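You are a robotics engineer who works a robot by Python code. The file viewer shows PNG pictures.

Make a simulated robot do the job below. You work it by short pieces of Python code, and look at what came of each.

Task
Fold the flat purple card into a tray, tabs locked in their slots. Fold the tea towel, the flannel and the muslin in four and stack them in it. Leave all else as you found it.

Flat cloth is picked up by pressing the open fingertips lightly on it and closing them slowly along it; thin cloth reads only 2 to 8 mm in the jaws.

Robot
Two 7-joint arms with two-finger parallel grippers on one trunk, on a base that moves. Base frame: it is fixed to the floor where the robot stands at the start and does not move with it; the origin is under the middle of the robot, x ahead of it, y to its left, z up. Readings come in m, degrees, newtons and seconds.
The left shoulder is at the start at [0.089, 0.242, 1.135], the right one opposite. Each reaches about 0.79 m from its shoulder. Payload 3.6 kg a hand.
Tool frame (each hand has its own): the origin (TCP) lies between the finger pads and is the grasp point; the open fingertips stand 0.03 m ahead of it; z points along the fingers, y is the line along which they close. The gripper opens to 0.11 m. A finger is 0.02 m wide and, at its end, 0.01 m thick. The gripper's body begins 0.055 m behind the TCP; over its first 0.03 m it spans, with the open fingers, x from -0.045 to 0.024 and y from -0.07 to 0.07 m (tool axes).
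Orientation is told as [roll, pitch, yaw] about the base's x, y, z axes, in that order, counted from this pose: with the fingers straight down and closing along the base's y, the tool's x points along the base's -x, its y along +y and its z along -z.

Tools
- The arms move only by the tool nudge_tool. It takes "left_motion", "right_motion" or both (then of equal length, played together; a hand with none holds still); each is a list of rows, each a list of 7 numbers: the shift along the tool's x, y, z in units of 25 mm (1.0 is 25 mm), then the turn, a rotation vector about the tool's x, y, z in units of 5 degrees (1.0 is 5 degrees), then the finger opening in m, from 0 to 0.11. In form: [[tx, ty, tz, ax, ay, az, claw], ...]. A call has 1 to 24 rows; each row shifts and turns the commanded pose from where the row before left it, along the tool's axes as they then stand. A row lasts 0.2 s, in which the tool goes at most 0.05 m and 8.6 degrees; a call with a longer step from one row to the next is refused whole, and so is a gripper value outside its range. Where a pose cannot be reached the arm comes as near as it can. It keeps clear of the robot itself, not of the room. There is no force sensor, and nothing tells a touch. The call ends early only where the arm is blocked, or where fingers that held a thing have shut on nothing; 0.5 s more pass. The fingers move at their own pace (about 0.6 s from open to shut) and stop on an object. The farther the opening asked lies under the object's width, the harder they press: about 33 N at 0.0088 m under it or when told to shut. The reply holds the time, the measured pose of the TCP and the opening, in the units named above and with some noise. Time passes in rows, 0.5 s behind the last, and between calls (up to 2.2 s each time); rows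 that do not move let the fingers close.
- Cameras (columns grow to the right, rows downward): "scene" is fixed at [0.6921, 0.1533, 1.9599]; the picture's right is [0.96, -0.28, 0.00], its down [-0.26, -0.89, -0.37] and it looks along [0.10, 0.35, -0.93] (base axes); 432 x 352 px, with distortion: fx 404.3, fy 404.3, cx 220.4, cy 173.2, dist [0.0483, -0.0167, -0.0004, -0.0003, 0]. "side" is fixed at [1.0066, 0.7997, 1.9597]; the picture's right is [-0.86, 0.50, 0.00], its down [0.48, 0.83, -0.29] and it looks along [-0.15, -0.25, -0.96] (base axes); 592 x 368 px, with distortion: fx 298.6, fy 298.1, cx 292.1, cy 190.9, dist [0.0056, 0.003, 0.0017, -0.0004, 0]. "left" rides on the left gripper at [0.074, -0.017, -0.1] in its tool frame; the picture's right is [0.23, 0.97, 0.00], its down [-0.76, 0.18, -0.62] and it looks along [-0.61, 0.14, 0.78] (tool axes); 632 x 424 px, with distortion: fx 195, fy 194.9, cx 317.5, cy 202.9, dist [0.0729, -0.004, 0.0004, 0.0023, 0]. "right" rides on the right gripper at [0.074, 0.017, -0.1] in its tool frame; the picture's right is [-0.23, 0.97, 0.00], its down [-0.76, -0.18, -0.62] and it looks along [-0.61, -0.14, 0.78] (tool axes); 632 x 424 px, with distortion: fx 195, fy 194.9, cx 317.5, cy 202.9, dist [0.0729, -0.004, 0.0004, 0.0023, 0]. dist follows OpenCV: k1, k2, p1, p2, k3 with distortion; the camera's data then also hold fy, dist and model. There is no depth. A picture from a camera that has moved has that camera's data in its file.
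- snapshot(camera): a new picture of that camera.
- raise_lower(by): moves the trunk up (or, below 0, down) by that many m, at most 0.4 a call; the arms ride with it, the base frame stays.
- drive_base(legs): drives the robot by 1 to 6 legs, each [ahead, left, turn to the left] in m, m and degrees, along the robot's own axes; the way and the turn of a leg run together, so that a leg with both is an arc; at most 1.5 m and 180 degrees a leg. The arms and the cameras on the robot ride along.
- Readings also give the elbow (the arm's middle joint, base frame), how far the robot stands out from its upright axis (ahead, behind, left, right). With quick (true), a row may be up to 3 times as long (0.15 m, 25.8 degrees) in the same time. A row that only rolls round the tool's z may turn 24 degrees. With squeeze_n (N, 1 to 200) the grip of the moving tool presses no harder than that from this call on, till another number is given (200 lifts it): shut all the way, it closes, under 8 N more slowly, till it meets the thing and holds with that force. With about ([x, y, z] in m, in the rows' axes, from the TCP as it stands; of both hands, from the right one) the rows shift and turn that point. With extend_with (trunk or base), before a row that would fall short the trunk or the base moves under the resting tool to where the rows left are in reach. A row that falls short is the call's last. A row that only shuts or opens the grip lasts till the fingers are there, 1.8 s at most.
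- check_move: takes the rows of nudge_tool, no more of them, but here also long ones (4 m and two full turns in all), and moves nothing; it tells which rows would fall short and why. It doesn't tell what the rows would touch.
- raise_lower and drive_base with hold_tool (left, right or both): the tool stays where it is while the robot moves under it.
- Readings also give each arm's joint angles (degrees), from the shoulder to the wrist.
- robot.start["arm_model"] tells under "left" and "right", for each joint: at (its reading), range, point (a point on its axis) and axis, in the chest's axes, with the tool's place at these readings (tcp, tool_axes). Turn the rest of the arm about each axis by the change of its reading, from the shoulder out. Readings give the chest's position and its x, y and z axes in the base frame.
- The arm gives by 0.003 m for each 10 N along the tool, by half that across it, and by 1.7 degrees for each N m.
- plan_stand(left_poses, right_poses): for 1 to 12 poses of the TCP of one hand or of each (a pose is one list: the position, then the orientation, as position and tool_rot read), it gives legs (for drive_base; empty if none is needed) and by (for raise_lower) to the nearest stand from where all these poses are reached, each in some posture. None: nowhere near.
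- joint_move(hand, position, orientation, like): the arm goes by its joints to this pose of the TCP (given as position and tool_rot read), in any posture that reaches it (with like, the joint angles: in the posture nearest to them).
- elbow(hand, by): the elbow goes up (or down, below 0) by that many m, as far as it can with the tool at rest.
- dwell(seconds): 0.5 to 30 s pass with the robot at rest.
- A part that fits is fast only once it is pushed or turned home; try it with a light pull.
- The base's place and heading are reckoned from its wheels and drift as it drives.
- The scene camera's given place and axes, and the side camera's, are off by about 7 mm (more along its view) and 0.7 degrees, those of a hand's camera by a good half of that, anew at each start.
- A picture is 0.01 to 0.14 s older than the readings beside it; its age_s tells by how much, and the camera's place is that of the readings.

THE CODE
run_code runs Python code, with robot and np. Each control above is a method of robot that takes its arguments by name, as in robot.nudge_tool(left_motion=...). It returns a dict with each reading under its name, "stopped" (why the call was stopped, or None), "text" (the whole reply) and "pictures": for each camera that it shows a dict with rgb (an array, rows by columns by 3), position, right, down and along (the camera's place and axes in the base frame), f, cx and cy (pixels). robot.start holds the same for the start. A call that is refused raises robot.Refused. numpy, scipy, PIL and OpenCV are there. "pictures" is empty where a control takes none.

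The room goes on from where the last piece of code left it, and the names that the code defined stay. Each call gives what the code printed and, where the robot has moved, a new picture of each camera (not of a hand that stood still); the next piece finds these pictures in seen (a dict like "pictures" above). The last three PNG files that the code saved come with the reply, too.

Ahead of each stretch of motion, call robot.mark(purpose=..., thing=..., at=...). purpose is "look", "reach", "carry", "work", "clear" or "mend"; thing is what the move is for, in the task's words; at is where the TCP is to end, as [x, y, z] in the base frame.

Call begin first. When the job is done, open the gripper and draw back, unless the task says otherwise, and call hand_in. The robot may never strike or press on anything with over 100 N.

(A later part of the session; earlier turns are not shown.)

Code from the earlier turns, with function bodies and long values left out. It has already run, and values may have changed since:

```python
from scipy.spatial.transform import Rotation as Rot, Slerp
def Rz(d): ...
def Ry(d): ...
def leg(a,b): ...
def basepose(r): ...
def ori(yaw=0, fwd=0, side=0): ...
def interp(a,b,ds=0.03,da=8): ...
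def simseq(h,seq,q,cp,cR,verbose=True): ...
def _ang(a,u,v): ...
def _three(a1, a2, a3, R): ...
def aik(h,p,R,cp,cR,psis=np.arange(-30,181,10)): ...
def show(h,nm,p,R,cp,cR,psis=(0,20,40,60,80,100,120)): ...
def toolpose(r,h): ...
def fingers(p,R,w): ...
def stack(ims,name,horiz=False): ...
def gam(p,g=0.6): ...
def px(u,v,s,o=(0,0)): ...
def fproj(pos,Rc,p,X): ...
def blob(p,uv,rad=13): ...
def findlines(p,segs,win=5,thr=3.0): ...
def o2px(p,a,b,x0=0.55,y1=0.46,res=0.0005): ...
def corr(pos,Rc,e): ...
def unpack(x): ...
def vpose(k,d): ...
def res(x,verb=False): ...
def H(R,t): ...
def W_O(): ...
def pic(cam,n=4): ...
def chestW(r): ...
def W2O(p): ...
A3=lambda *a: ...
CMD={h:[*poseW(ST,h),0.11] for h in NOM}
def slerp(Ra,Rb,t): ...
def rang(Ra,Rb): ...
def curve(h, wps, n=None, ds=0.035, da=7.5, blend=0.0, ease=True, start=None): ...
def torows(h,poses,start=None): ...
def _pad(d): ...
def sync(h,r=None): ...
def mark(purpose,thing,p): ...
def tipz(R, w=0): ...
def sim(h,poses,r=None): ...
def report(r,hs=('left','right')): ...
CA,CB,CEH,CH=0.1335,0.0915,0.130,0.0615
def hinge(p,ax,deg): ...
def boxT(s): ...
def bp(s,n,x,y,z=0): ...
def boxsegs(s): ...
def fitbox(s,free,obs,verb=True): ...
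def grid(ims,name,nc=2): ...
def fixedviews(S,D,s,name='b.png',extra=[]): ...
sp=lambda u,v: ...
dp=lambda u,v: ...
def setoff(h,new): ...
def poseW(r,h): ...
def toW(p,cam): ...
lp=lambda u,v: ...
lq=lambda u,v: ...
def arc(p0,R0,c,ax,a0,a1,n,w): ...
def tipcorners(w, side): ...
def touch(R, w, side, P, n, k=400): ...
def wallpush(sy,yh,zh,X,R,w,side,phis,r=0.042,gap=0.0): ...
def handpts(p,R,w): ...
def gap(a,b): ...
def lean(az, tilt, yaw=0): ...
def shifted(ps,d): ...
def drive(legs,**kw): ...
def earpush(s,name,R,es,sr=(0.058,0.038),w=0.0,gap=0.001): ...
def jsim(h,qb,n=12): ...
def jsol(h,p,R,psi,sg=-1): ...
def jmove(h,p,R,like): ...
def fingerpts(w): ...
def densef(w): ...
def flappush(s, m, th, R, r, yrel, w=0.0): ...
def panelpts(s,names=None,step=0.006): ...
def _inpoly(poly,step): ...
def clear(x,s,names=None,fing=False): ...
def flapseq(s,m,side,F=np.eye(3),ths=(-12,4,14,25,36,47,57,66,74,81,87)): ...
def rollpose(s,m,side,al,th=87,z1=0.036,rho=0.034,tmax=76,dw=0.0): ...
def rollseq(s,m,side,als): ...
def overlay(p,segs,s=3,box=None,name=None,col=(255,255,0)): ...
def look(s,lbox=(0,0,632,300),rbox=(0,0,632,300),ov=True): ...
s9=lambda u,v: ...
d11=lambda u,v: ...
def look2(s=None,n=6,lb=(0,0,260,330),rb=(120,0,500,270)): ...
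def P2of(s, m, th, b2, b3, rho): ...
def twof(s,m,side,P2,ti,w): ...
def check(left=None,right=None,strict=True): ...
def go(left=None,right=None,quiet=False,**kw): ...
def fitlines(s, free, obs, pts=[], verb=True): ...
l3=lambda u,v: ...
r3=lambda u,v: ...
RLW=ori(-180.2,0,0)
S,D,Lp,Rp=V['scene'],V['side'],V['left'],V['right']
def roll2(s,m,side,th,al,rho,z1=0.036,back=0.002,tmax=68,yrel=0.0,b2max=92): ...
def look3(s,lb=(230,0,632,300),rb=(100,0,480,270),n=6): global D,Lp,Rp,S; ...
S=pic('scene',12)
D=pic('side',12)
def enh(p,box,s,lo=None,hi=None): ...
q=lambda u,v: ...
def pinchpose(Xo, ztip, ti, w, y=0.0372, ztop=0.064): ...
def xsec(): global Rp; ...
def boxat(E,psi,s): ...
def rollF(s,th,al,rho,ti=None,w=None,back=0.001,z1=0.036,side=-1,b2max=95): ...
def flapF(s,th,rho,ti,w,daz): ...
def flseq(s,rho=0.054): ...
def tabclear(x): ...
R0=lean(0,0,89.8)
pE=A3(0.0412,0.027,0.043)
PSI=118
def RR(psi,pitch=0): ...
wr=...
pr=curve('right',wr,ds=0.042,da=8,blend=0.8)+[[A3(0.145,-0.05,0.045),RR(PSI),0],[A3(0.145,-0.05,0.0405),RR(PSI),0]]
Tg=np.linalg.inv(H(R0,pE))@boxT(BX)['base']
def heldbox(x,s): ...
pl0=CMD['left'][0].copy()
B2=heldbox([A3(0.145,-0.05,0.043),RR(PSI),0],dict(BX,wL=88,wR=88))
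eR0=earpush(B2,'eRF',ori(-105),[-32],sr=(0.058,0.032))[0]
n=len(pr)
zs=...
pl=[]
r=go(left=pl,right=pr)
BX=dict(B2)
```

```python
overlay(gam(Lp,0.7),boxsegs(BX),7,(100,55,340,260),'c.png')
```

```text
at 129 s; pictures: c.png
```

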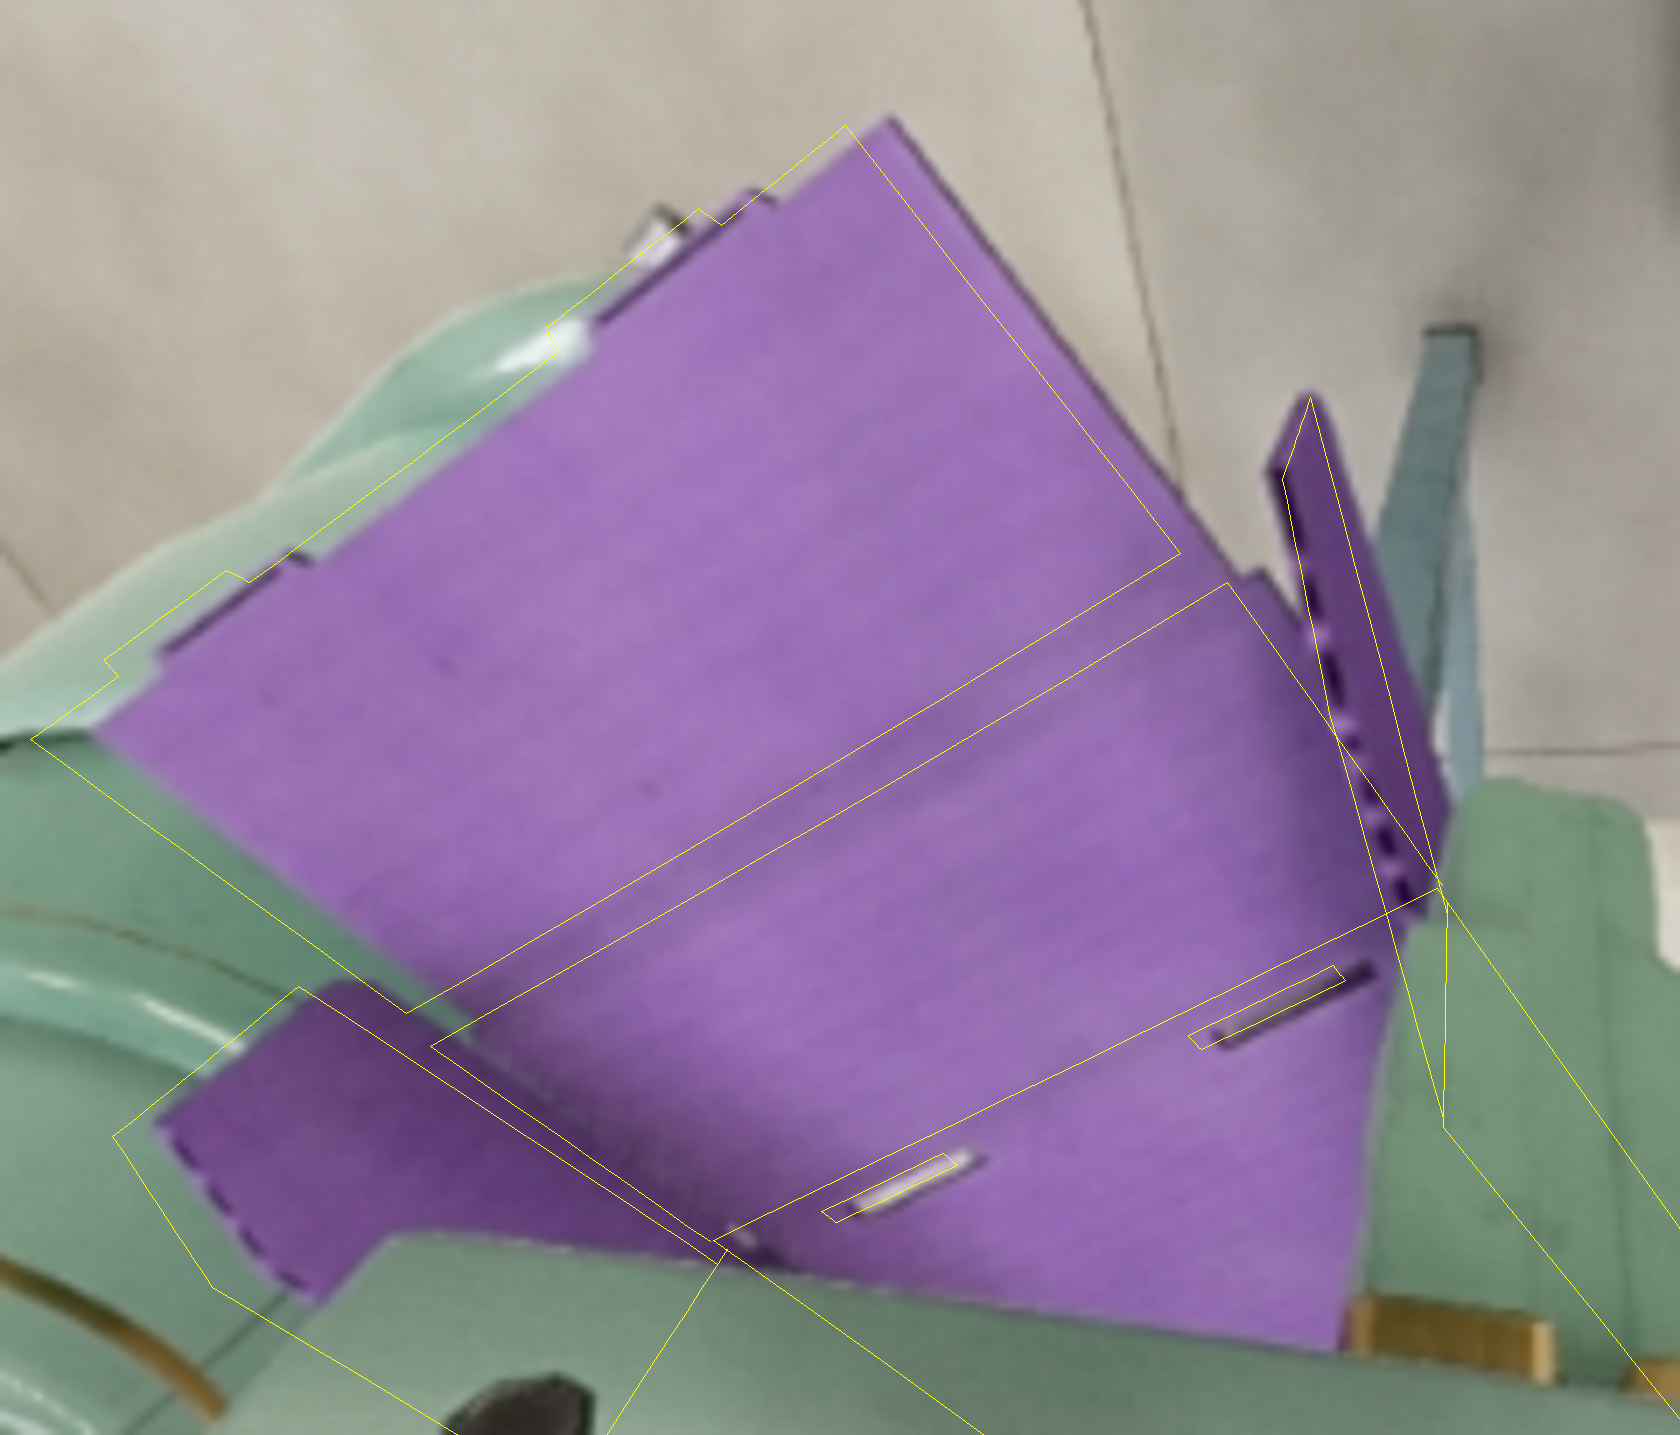

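```python
q=lambda u,v:A3(u+.5,v+.5)/7-.5+A3(100,55)
ob=[(Lp,('iF',0.2635,-0.086,0),q(888,120)),(Lp,('iF',0.2635,0.086,0),q(92,732)),(Lp,('oF',0.196,-0.0925,0),q(1258,570)),(Lp,('base',0.1265,-0.0485,0),q(1293,1003)),(Lp,('base',0.1265,0.0485,0),q(915,1184)),
(Lp,('iF',0.2635,-0.0485,0),q(688,272)),(Lp,('iF',0.2635,0.0485,0),q(237,613)),(Lp,('eRF',0.2165,-0.097,0),q(1308,395)),(Lp,('eRF',0.2165,-0.135,0),q(1272,468)),(Lp,('eLF',0.2165,0.135,0),q(158,1122)),(Lp,('eLF',0.2165,0.097,0),q(345,980))]
t=fitbox(BX,['x','y','z','yaw','oF','eRF','eLF'],ob)
t=fitbox(dict(BX,z=0.001),['x','y','yaw','oF','eRF','eLF'],ob)
BL=t
overlay(gam(Lp,0.7),boxsegs(t),5,(100,55,340,260),'c.png');fixedviews(S,D,t)
```

```text
{'x': 0.0906, 'y': 0.0662, 'z': 0.0, 'yaw': 118.1069, 'oF': -1.7946, 'eRF': -15.6325, 'eLF': 1.6772} res [ 0.2 -1.  -0.3 -0.7 -0.1 -0.3 -0.3 -0.4 -0.  -0.1 -0.3  0.8  0.4  0.7
 -0.4 -0.3  0.5  0.9  0.6  0.6 -0.6 -0.4]
{'x': 0.0908, 'y': 0.0664, 'yaw': 118.1329, 'oF': -2.1314, 'eRF': -15.647, 'eLF': 2.3681} res [ 0.2 -1.3 -0.3 -0.7 -0.  -0.3 -0.3 -0.1 -0.2  0.2 -0.4  0.6  0.3  0.6
 -0.4 -0.3  0.5  1.   0.6  0.8 -0.4 -0.3]
at 129 s; pictures: c.png, b.png
```

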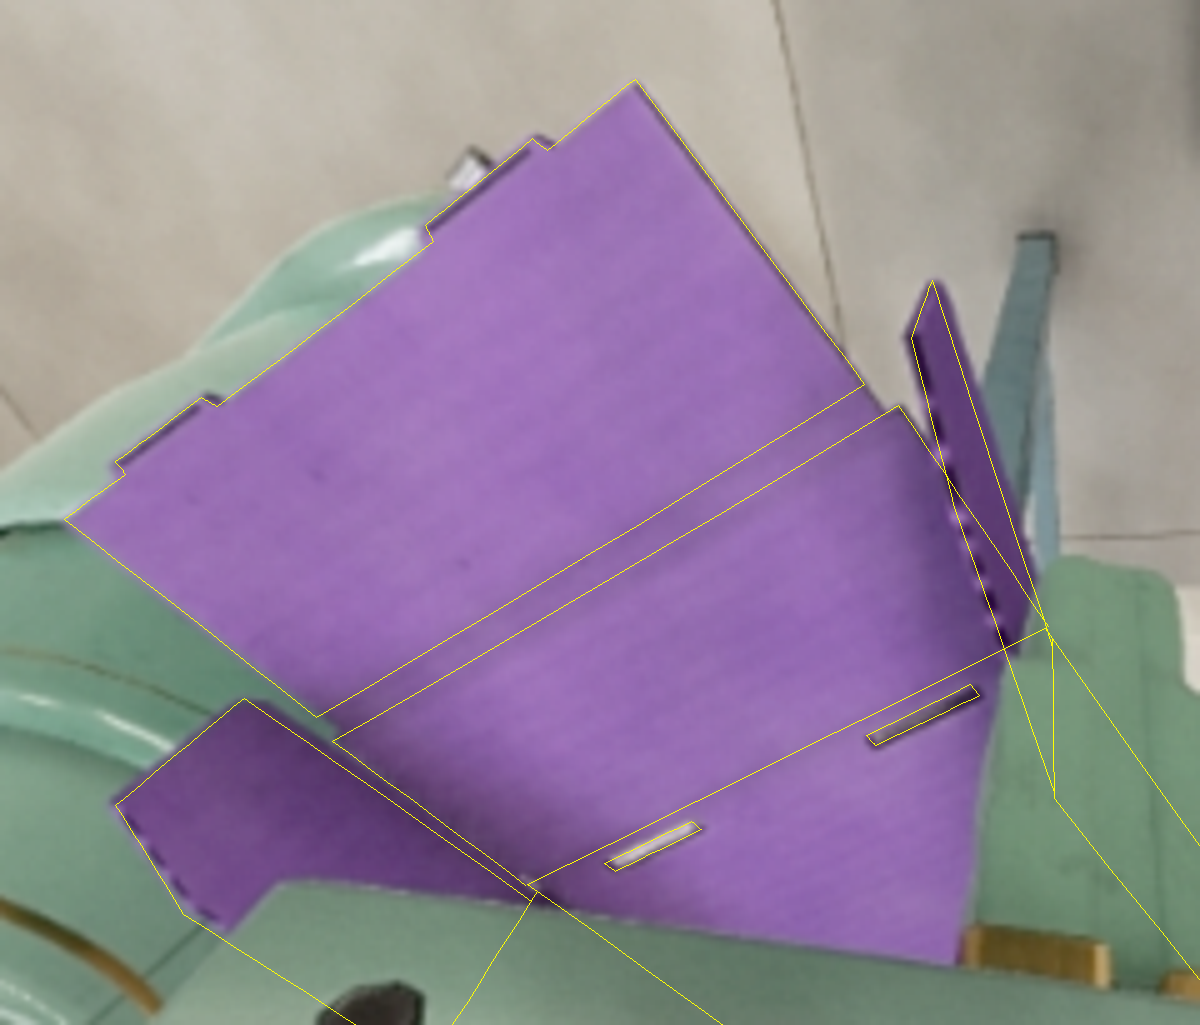

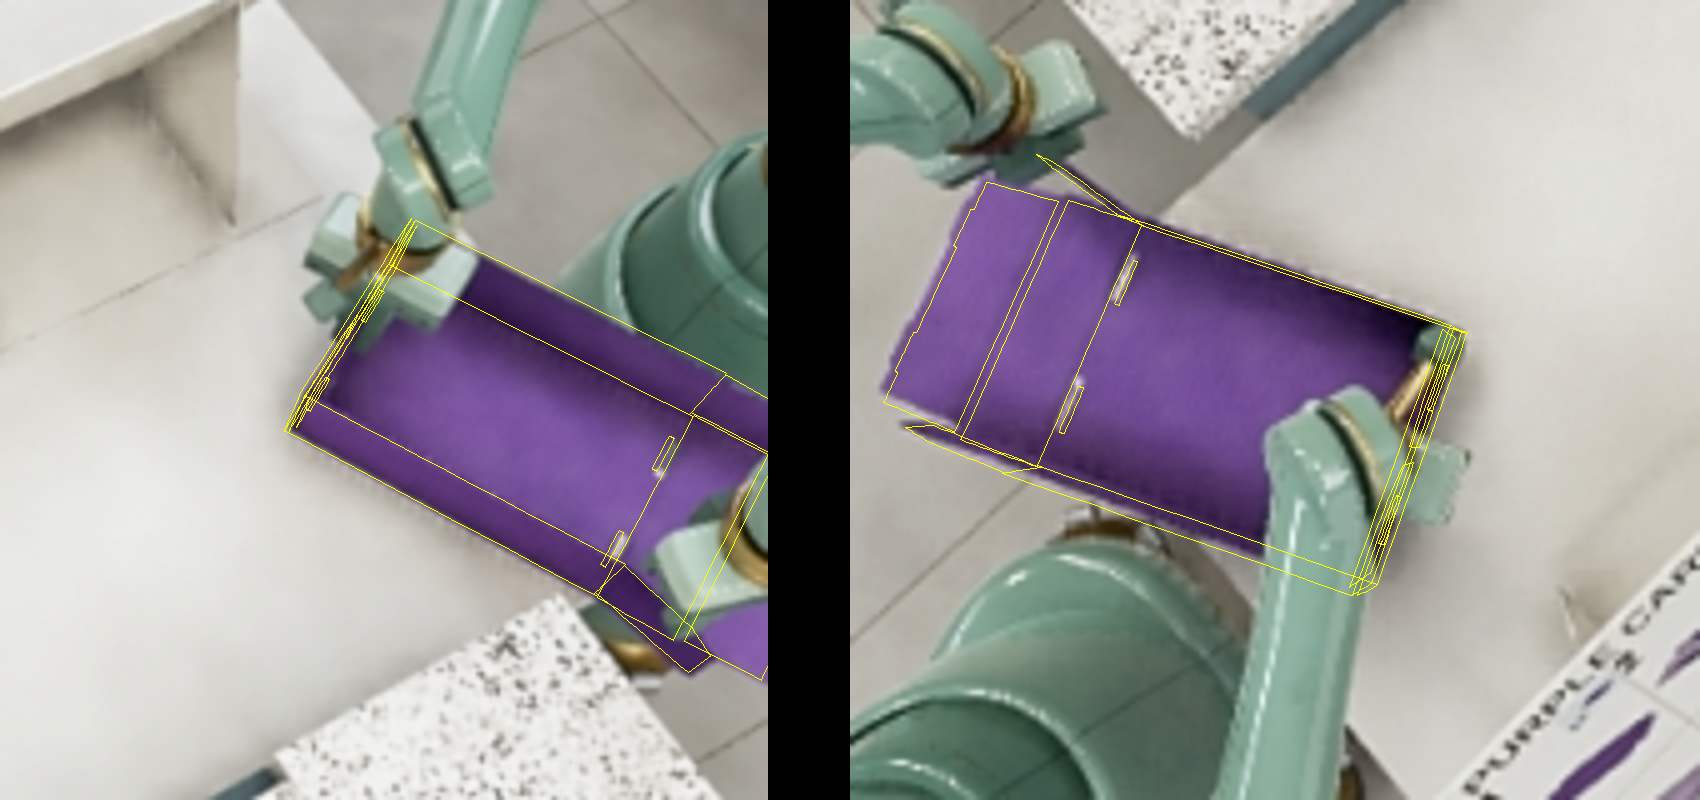

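```python
BX=dict(BL)
es=[-27,-8,14,38,62,86,110,132,150,160];ys=np.linspace(-102,-62,len(es))
eR=[earpush(BX,'eRF',ori(y),[e],sr=(0.058,0.032))[0] for e,y in zip(es,ys)]
s0=eR[0];dn=[[s0[0]+A3(0,0,0.022),ori(-104),0.0]]
eL0=earpush(BX,'eLF',ori(-40),[-12],sr=(0.058,0.032))[0]
back=earpush(BX,'eRF',ori(-60),[150],sr=(0.058,0.032))[0]
tr=curve('left',[(back[0]+A3(0,0,0.05),ori(-58),0),(eL0[0]+A3(0,0,0.052),ori(-42),0)],ds=0.04,blend=0.5,start=eR[-1])
ps=dn+eR+tr
for x in ps:print(x[0].round(3),clear(x,dict(BX,eRF=80),names=['wR','wL','eLF','oF','iF'],fing=True),round(gap(x,CMD['right']),3))
check(left=ps)
mark('work','purple card: right ear of the second end',eR[-1][0])
r=go(left=ps);report(r)
BX.update(eRF=78);look3(BX,lb=(100,0,632,300))
```

```text
[0.123 0.284 0.084] (0.05, 'tip+1', 'wR') 0.22
[0.123 0.284 0.062] (0.041, 'tip-1', 'oF') 0.22
[0.104 0.285 0.063] (0.035, 'tip-1', 'oF') 0.227
[0.083 0.278 0.063] (0.034, 'tip+1', 'oF') 0.223
[0.065 0.261 0.064] (0.035, 'tip-1', 'oF') 0.211
[0.054 0.237 0.065] (0.035, 'tip-1', 'oF') 0.192
[0.052 0.213 0.065] (0.034, 'tip+1', 'oF') 0.171
[0.061 0.191 0.065] (0.034, 'tip-1', 'oF') 0.149
[0.078 0.176 0.065] (0.036, 'sh+1', 'wR') 0.131
[0.095 0.169 0.064] (0.025, 'sh+1', 'wR') 0.117
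[0.106 0.167 0.064] (0.017, 'sh+1', 'wR') 0.11
[0.102 0.167 0.081] (0.027, 'tip+1', 'wR') 0.111
[0.09  0.169 0.109] (0.041, 'tip+1', 'wR') 0.119
[0.058 0.17  0.114] (0.067, 'tip+1', 'wR') 0.134
[0.023 0.171 0.114] (0.076, 'tip-1', 'wL') 0.15
[-0.012  0.172  0.114] (0.05, 'tip-1', 'eLF') 0.168
[-0.047  0.173  0.114] (0.03, 'tip-1', 'eLF') 0.189
[-0.082  0.174  0.114] (0.028, 'tip+1', 'eLF') 0.214
[-0.1    0.174  0.114] (0.032, 'tip+1', 'eLF') 0.227
check 19 every row is in reach
 l p [-0.0996  0.1743  0.1147] err mm [ 0.1 -0.1  0.3] rot [0.3 0.  0. ] w 0.0000 q [  60   44  -80  133  101 -118   80]
 l p [-0.0996  0.1743  0.1147] err mm [ 0.1 -0.1  0.3] rot [0.3 0.  0. ] w 0.0000 q [  60   44  -80  133  101 -118   80]
 r p [ 0.145  -0.0491  0.0427] err mm [-0.   0.9  2.2] rot [-0.2  0.4 -0.1] w 0.0087 q [  54    2  -46   57   71 -113 -132]
at 133 s; pictures: scene, left, side, b.png, d.png
```

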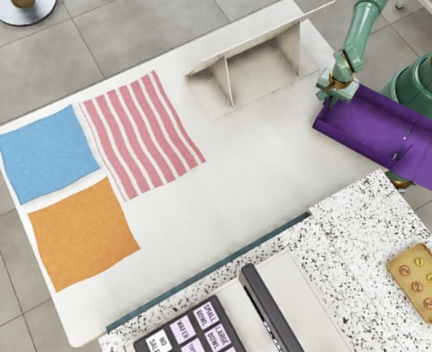

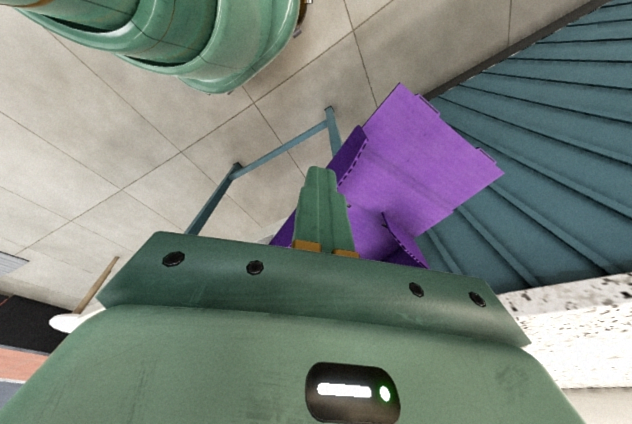

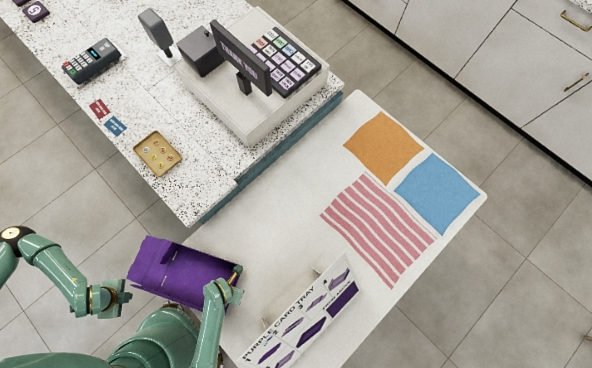

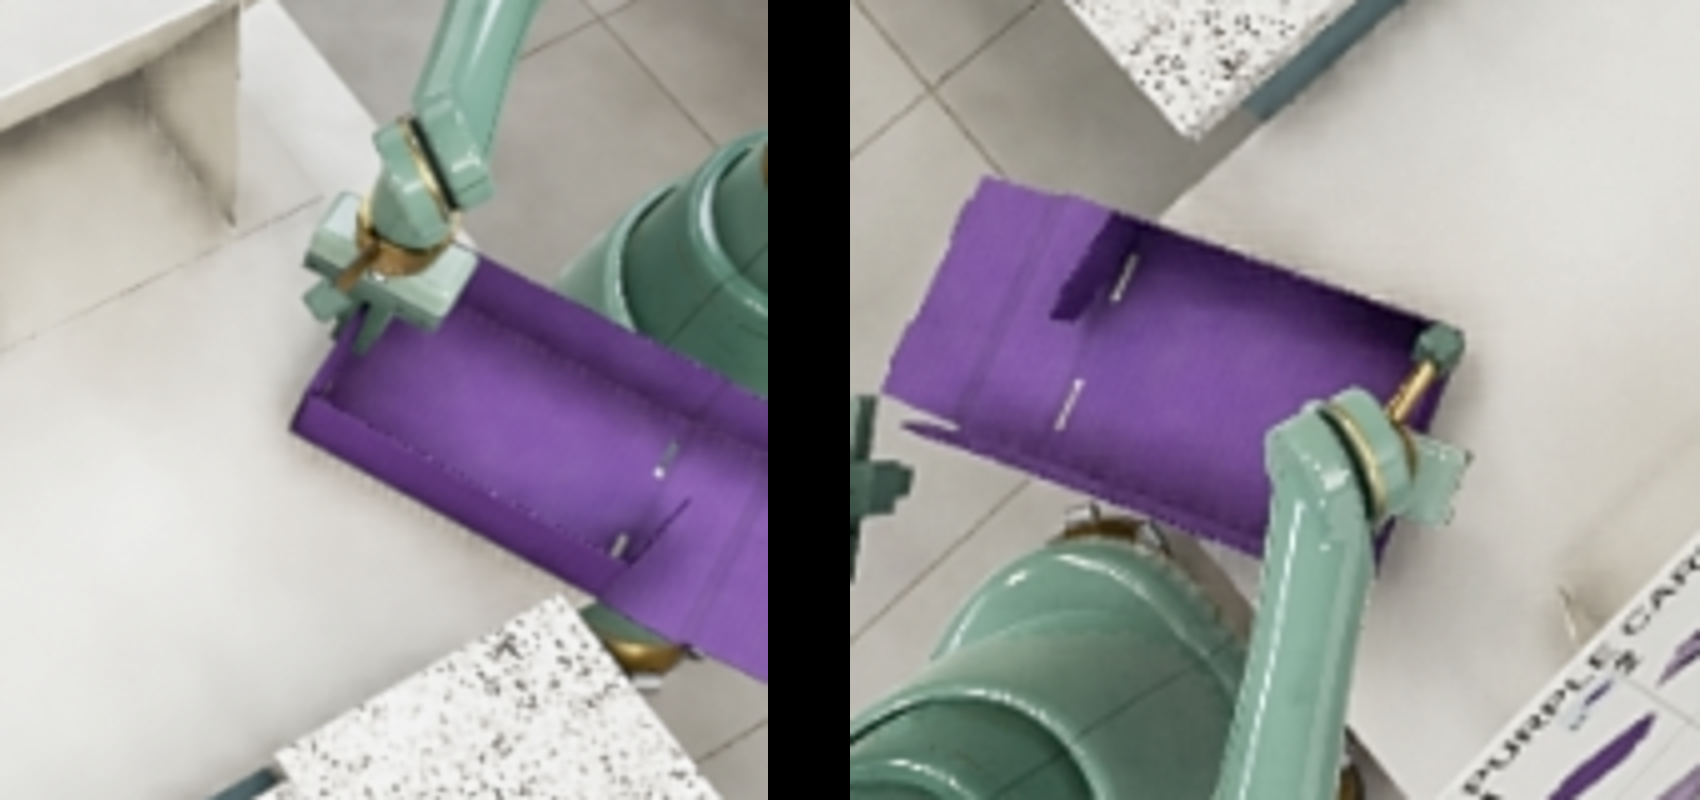

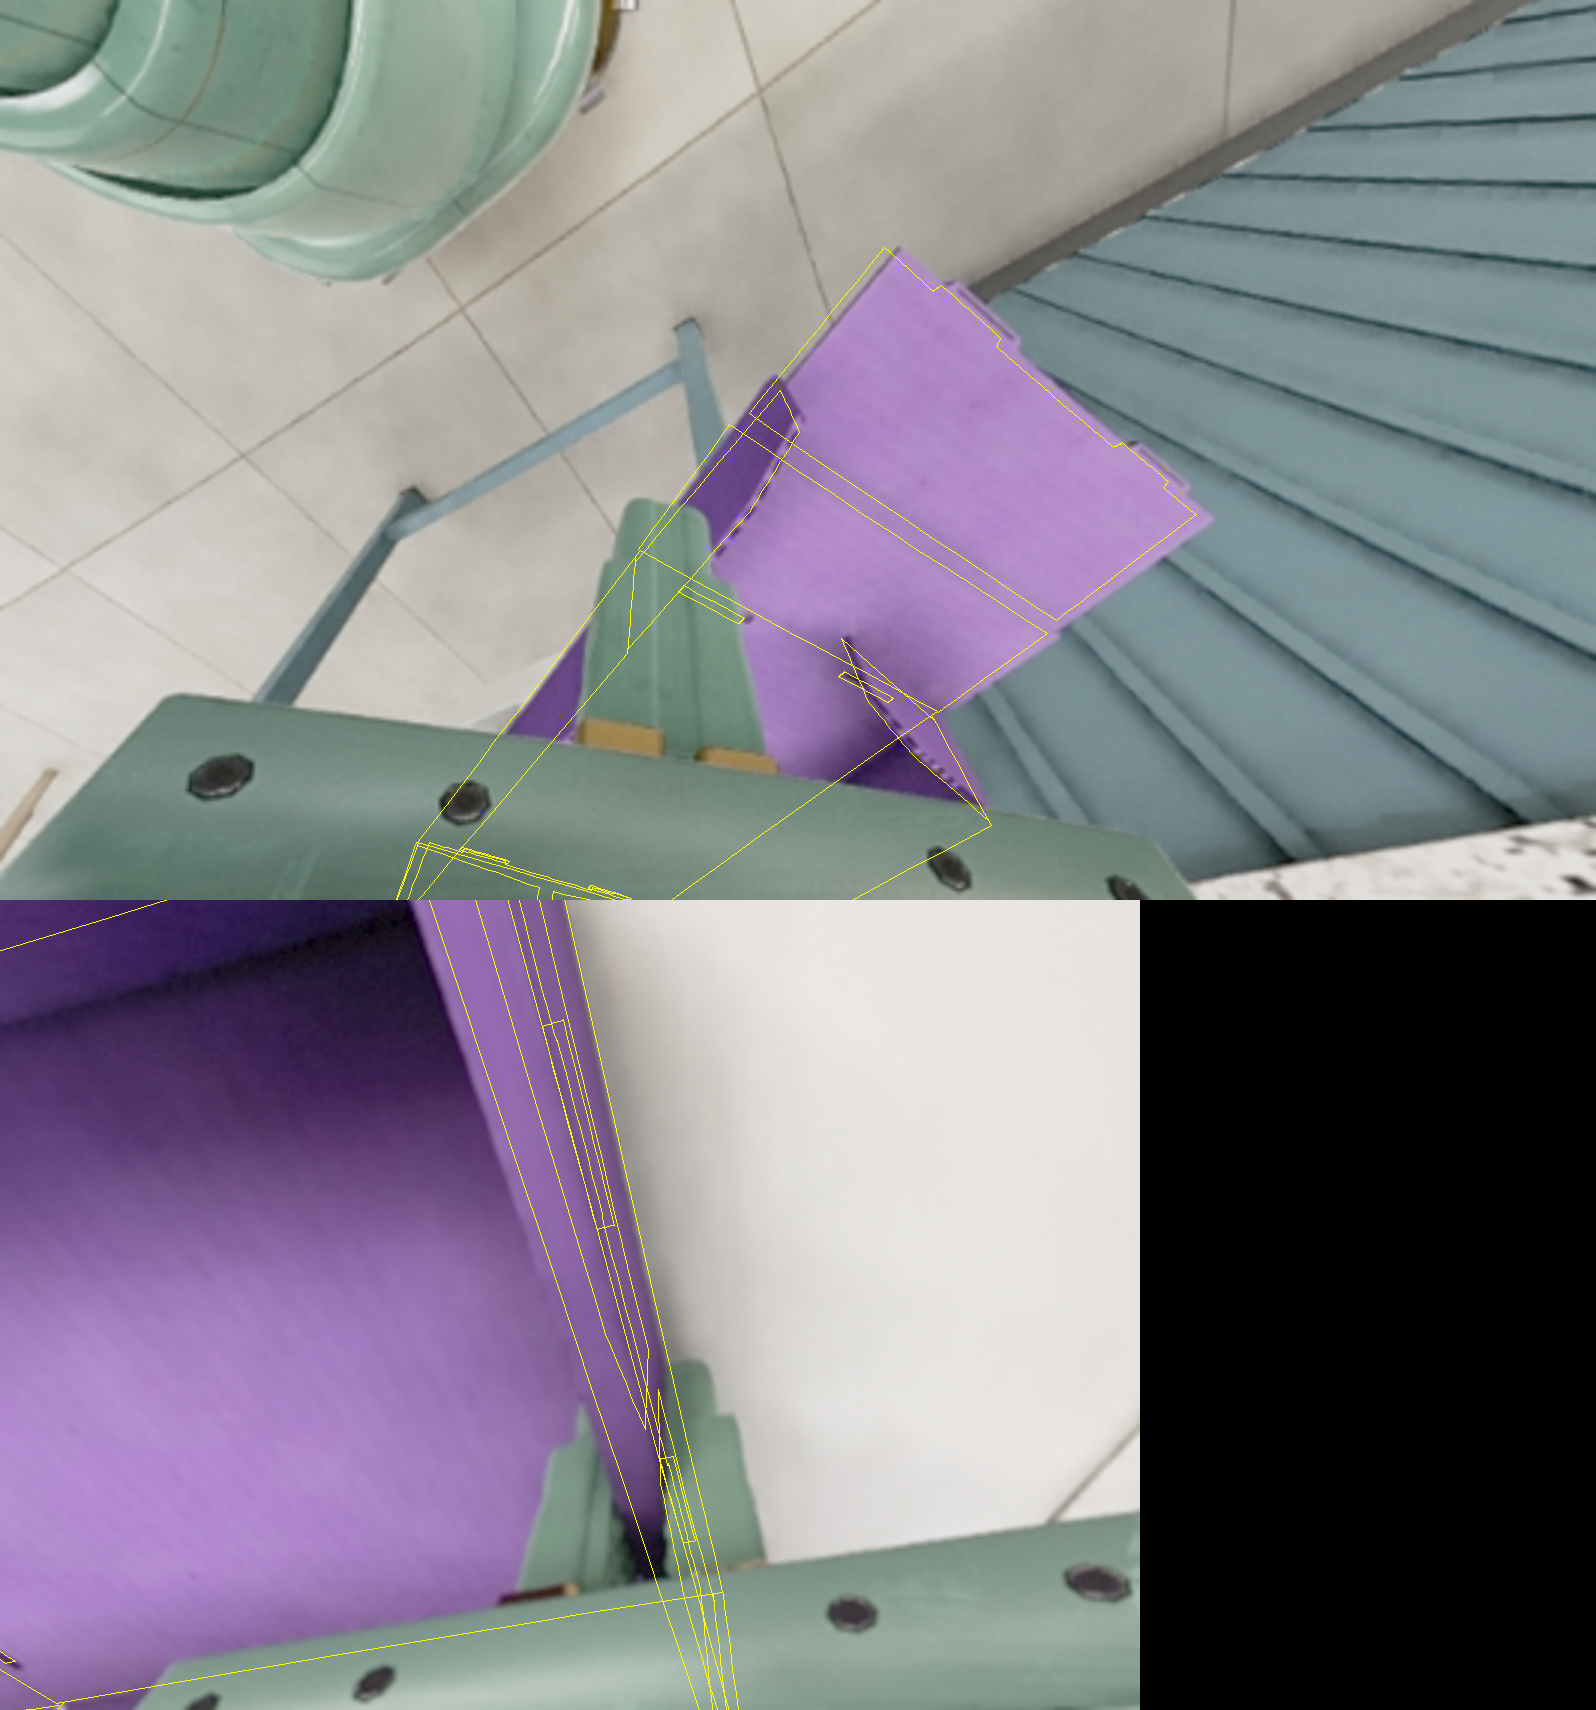

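```python
q=lambda u,v:A3(u+.5,v+.5)/3-.5+A3(100,0)
ob=[(Lp,('iF',0.2635,0.086,0),q(899,248)),(Lp,('iF',0.2635,-0.086,0),q(1214,518)),(Lp,('oF',0.196,-0.0925,0),q(1060,636)),(Lp,('eLF',0.2165,0.097,0),q(777,377)),(Lp,('eLF',0.2165,0.135,0),q(803,418)),(Lp,('eRF',0.2165,-0.097,0),q(847,638))]
t=fitbox(BX,['x','y','z','eRF','eLF'],ob)
t=fitbox(BX,['x','y','eRF','eLF'],ob);BX.update(eRF=t['eRF']);Bh=dict(t)
es=[-10,10,35,60,85,110,132,150,160];ys=np.linspace(-38,-5,len(es))
eL=[earpush(Bh,'eLF',ori(y),[e],sr=(0.058,0.032))[0] for e,y in zip(es,ys)]
dn=[[eL[0][0]+A3(0,0,0.024),ori(-40),0.0]]
def rollL(s,th,al,rho,ti=None,w=None,**k):return rollF(s,th,al,rho,ti,w,side=1,**k)
f0=rollL(BX,-14,0,0.054,76,0.0)[0];ax=boxT(BX)['base'][:3,0]
def tipat(s,x,y,z,R):return bp(s,'base',x,y,z)-R[:,2]*0.03
Rf=f0[1];Rv=ori(-3)
back=earpush(Bh,'eLF',ori(-4),[150],sr=(0.058,0.032))[0]
wps=[(back[0]+A3(0,0,0.052),Rv,0),(tipat(BX,0.19,0.03,0.088,slerp(Rv,Rf,0.35)),slerp(Rv,Rf,0.35),0),(tipat(BX,0.285,0.005,0.05,slerp(Rv,Rf,0.75)),slerp(Rv,Rf,0.75),0),(tipat(BX,0.292,0.0,0.0,Rf),Rf,0)]
tr=curve('left',wps,ds=0.04,da=8.2,blend=0.6,start=eL[-1])
ps=dn+eL+tr;print(len(ps))
for x in ps:print(x[0].round(3),clear(x,dict(BX,eLF=78),names=['wR','wL','eRF','oF','iF']+(['eLF'] if x[0][2]>0.1 else []),fing=True),round(gap(x,CMD['right']),3))
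check(left=ps)
```

```text
{'x': 0.0927, 'y': 0.0706, 'z': 0.0022, 'eRF': 79.1173, 'eLF': -2.0582} res [ 0.8 -0.8 -0.8 -0.9  0.  -0.5  0.8  0.5 -1.4  0.5  0.7  1.1]
{'x': 0.0935, 'y': 0.071, 'eRF': 79.4461, 'eLF': -2.3437} res [ 1.1 -0.3 -1.2 -1.  -0.1 -0.8  1.   0.4 -1.2  0.3  0.6  1. ]
23
[-0.096  0.18   0.086] (0.052, 'tip-1', 'wL') 0.225
[-0.096  0.18   0.062] (0.034, 'tip+1', 'oF') 0.225
[-0.082  0.193  0.063] (0.034, 'tip-1', 'oF') 0.223
[-0.057  0.2    0.064] (0.035, 'tip-1', 'oF') 0.212
[-0.029  0.198  0.065] (0.035, 'tip-1', 'oF') 0.195
[-0.009  0.186  0.065] (0.027, 'tip+1', 'eRF') 0.17
[0.004 0.164 0.065] (0.031, 'tip+1', 'eRF') 0.141
[0.01  0.139 0.065] (0.038, 'sh-1', 'wL') 0.116
[0.008 0.122 0.064] (0.03, 'sh-1', 'wL') 0.103
[0.004 0.114 0.064] (0.023, 'sh-1', 'wL') 0.097
[0.006 0.117 0.082] (0.029, 'tip-1', 'wL') 0.099
[0.006 0.128 0.111] (0.04, 'tip+1', 'eLF') 0.108
[-0.002  0.155  0.116] (0.029, 'tip+1', 'eLF') 0.141
[-0.013  0.185  0.116] (0.028, 'tip+1', 'eLF') 0.18
[-0.023  0.214  0.116] (0.039, 'tip-1', 'eLF') 0.22
[-0.032  0.242  0.111] (0.056, 'tip-1', 'eLF') 0.258
[-0.039  0.267  0.1  ] (0.072, 'tip+1', 'iF') 0.282
[-0.045  0.292  0.089] (0.063, 'tip+1', 'iF') 0.306
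[-0.052  0.317  0.077] (0.055, 'tip+1', 'iF') 0.33
[-0.057  0.337  0.063] (0.051, 'tip+1', 'iF') 0.35
[-0.059  0.343  0.042] (0.039, 'tip+1', 'iF') 0.358
[-0.06   0.348  0.019] (0.032, 'tip+1', 'iF') 0.366
[-0.061  0.35   0.008] (0.031, 'tip+1', 'iF') 0.37
check 23 every row is in reach
at 133 s; pictures: scene, side
```

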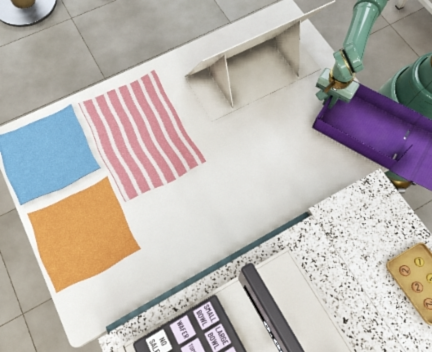

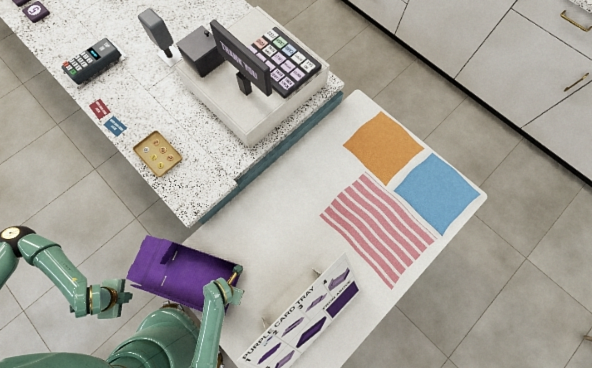

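```python
mark('work','purple card: left ear of the second end',ps[-1][0])
r=go(left=ps);report(r)
BX.update(eLF=78);look3(BX,lb=(100,0,632,300))
```

```text
l p [-0.0612  0.3499  0.0089] err mm [-0.6  0.3  0.6] rot [-0.1 -0.2 -0. ] w 0.0000 q [ -6  51 -17  78 164 -70 -11]
 l p [-0.0612  0.3499  0.0089] err mm [-0.6  0.3  0.6] rot [-0.1 -0.2 -0. ] w 0.0000 q [ -6  51 -17  78 164 -70 -11]
 r p [ 0.1443 -0.049   0.0425] err mm [-0.7  1.   2. ] rot [-0.2  0.4 -0.1] w 0.0087 q [  53    2  -46   57   71 -114 -132]
at 138 s; pictures: scene, left, side, b.png, d.png
```

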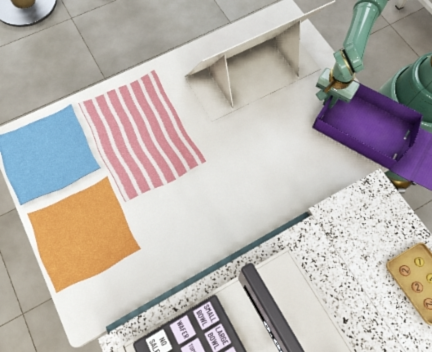

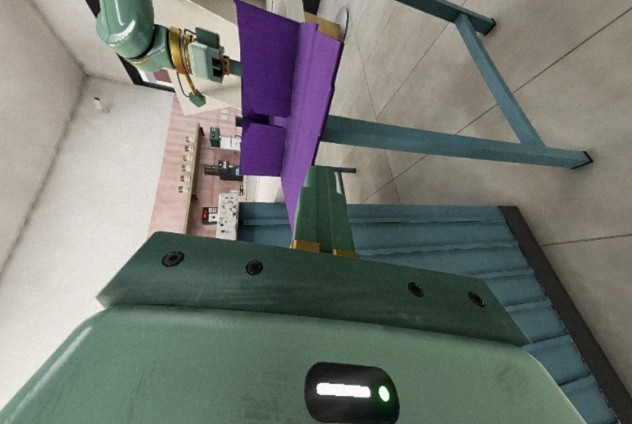

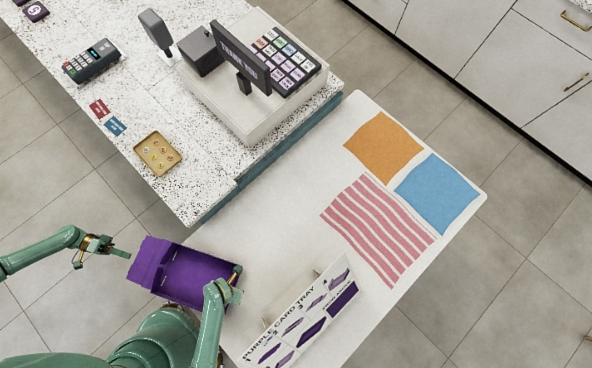

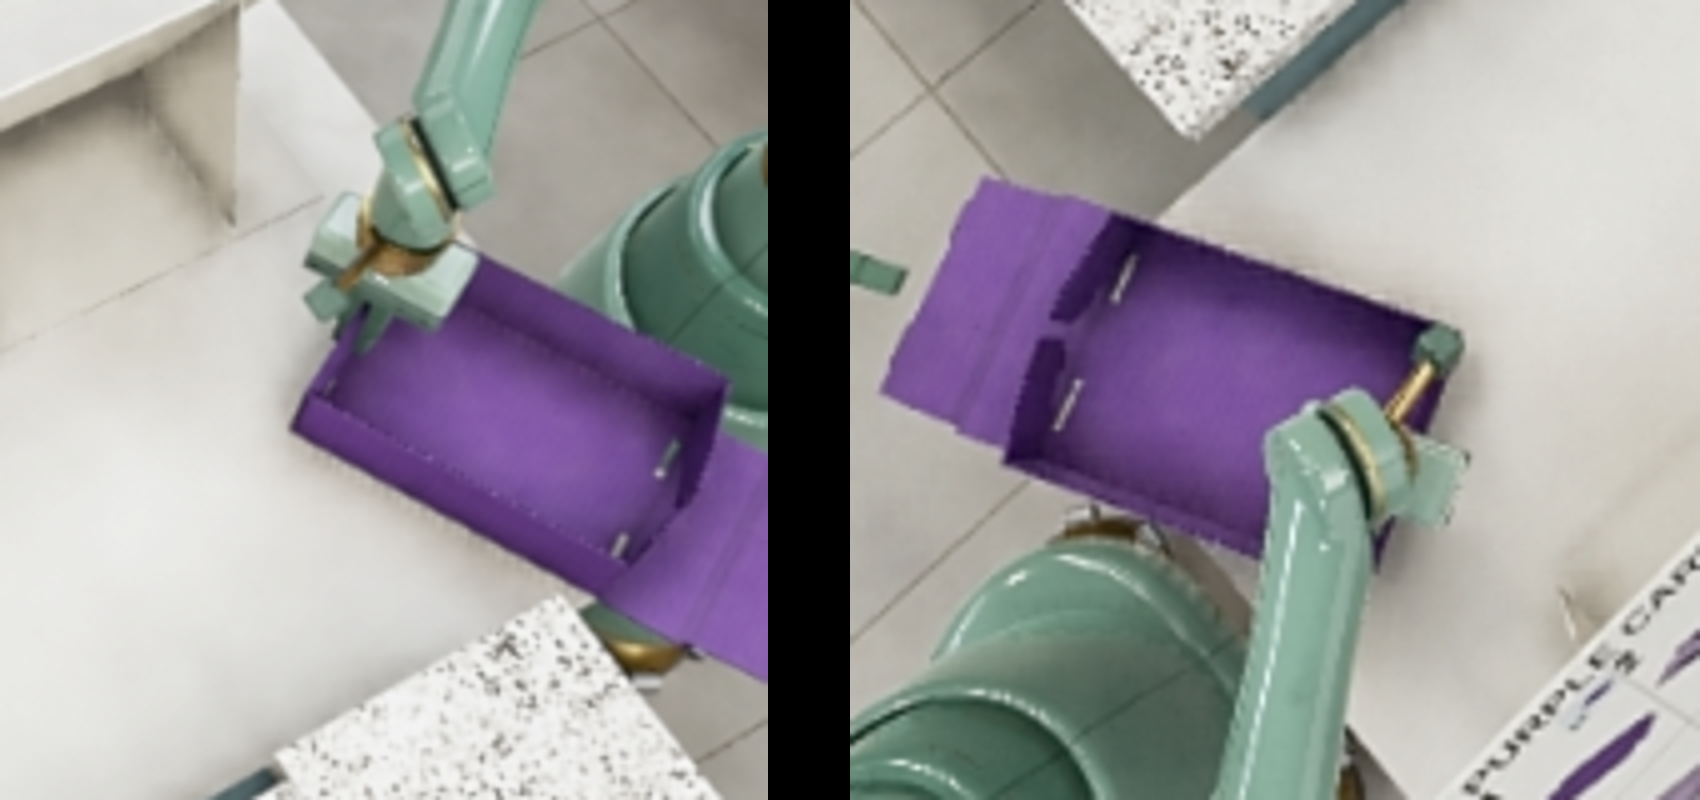

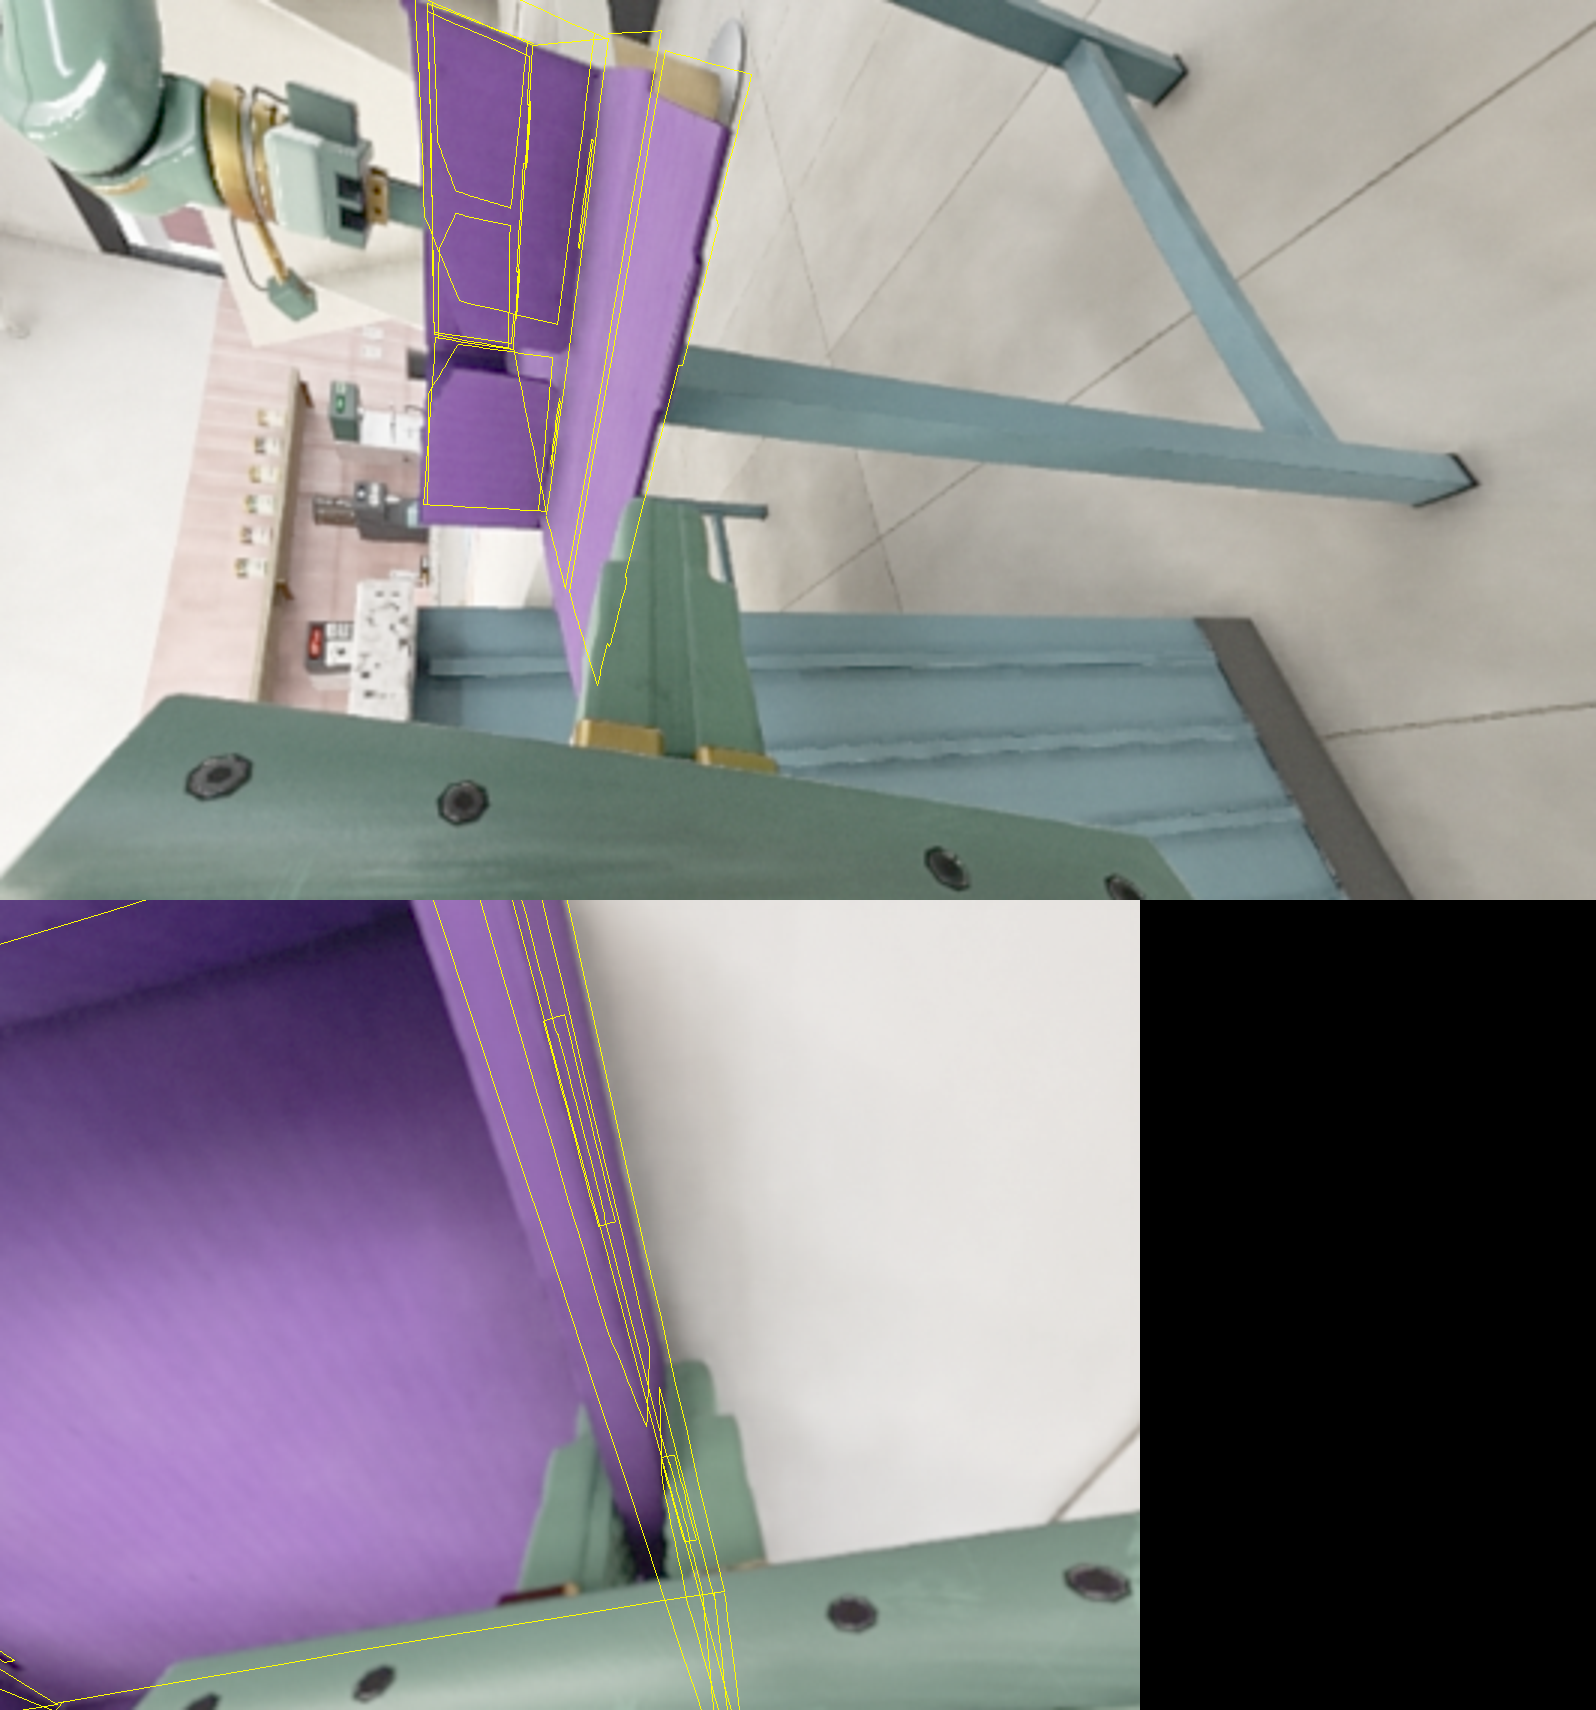

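```python
ob=[(Lp,('iF',0.2635,0.086,0),q(726,125)),(Lp,('oF',0.196,0.0925,0),q(652,68)),(Lp,('eLF',0.13,0.0955,0),q(597,68)),(Lp,('eRF',0.13,-0.151,0),q(421,523)),(Lp,('eRF',0.13,-0.0955,0),q(539,526)),(Lp,('eLF',0.2165,0.097,0),q(564,352)),(Lp,('eRF',0.2165,-0.097,0),q(553,382)),(Lp,('iF',0.2635,0.064,0),q(697,258)),(Lp,('iF',0.2635,0.033,0),q(660,422))]
t=fitbox(BX,['x','y','z','oF'],ob)
t=fitbox(BX,['x','y','z','yaw','oF'],ob)
overlay(gam(Lp,0.7),boxsegs(t),6,(200,0,370,250),'c.png')
for s_ in(BX,Bh,t):print(bp(s_,'base',CA,0,0).round(4))
```

```text
{'x': 0.0927, 'y': 0.0791, 'z': 0.0011, 'oF': 0.4159} res [ 0.9 -0.4  0.4  0.5 -0.3 -0.7  2.   1.8 -0.1  2.3 -2.   0.1  0.1  0.9
 -0.8  1.9 -0.2 -4.2]
{'x': 0.091, 'y': 0.0786, 'z': 0.001, 'yaw': 117.7077, 'oF': 0.5509} res [ 0.8  0.2  0.7 -0.  -0.  -1.7  2.   1.3 -0.1  1.8 -1.9 -0.3  0.2  0.5
 -0.9  2.6 -0.5 -3.6]
[0.0279 0.1842 0.001 ]
[0.0305 0.1887 0.001 ]
[0.029  0.1968 0.001 ]
at 138 s; pictures: c.png
```

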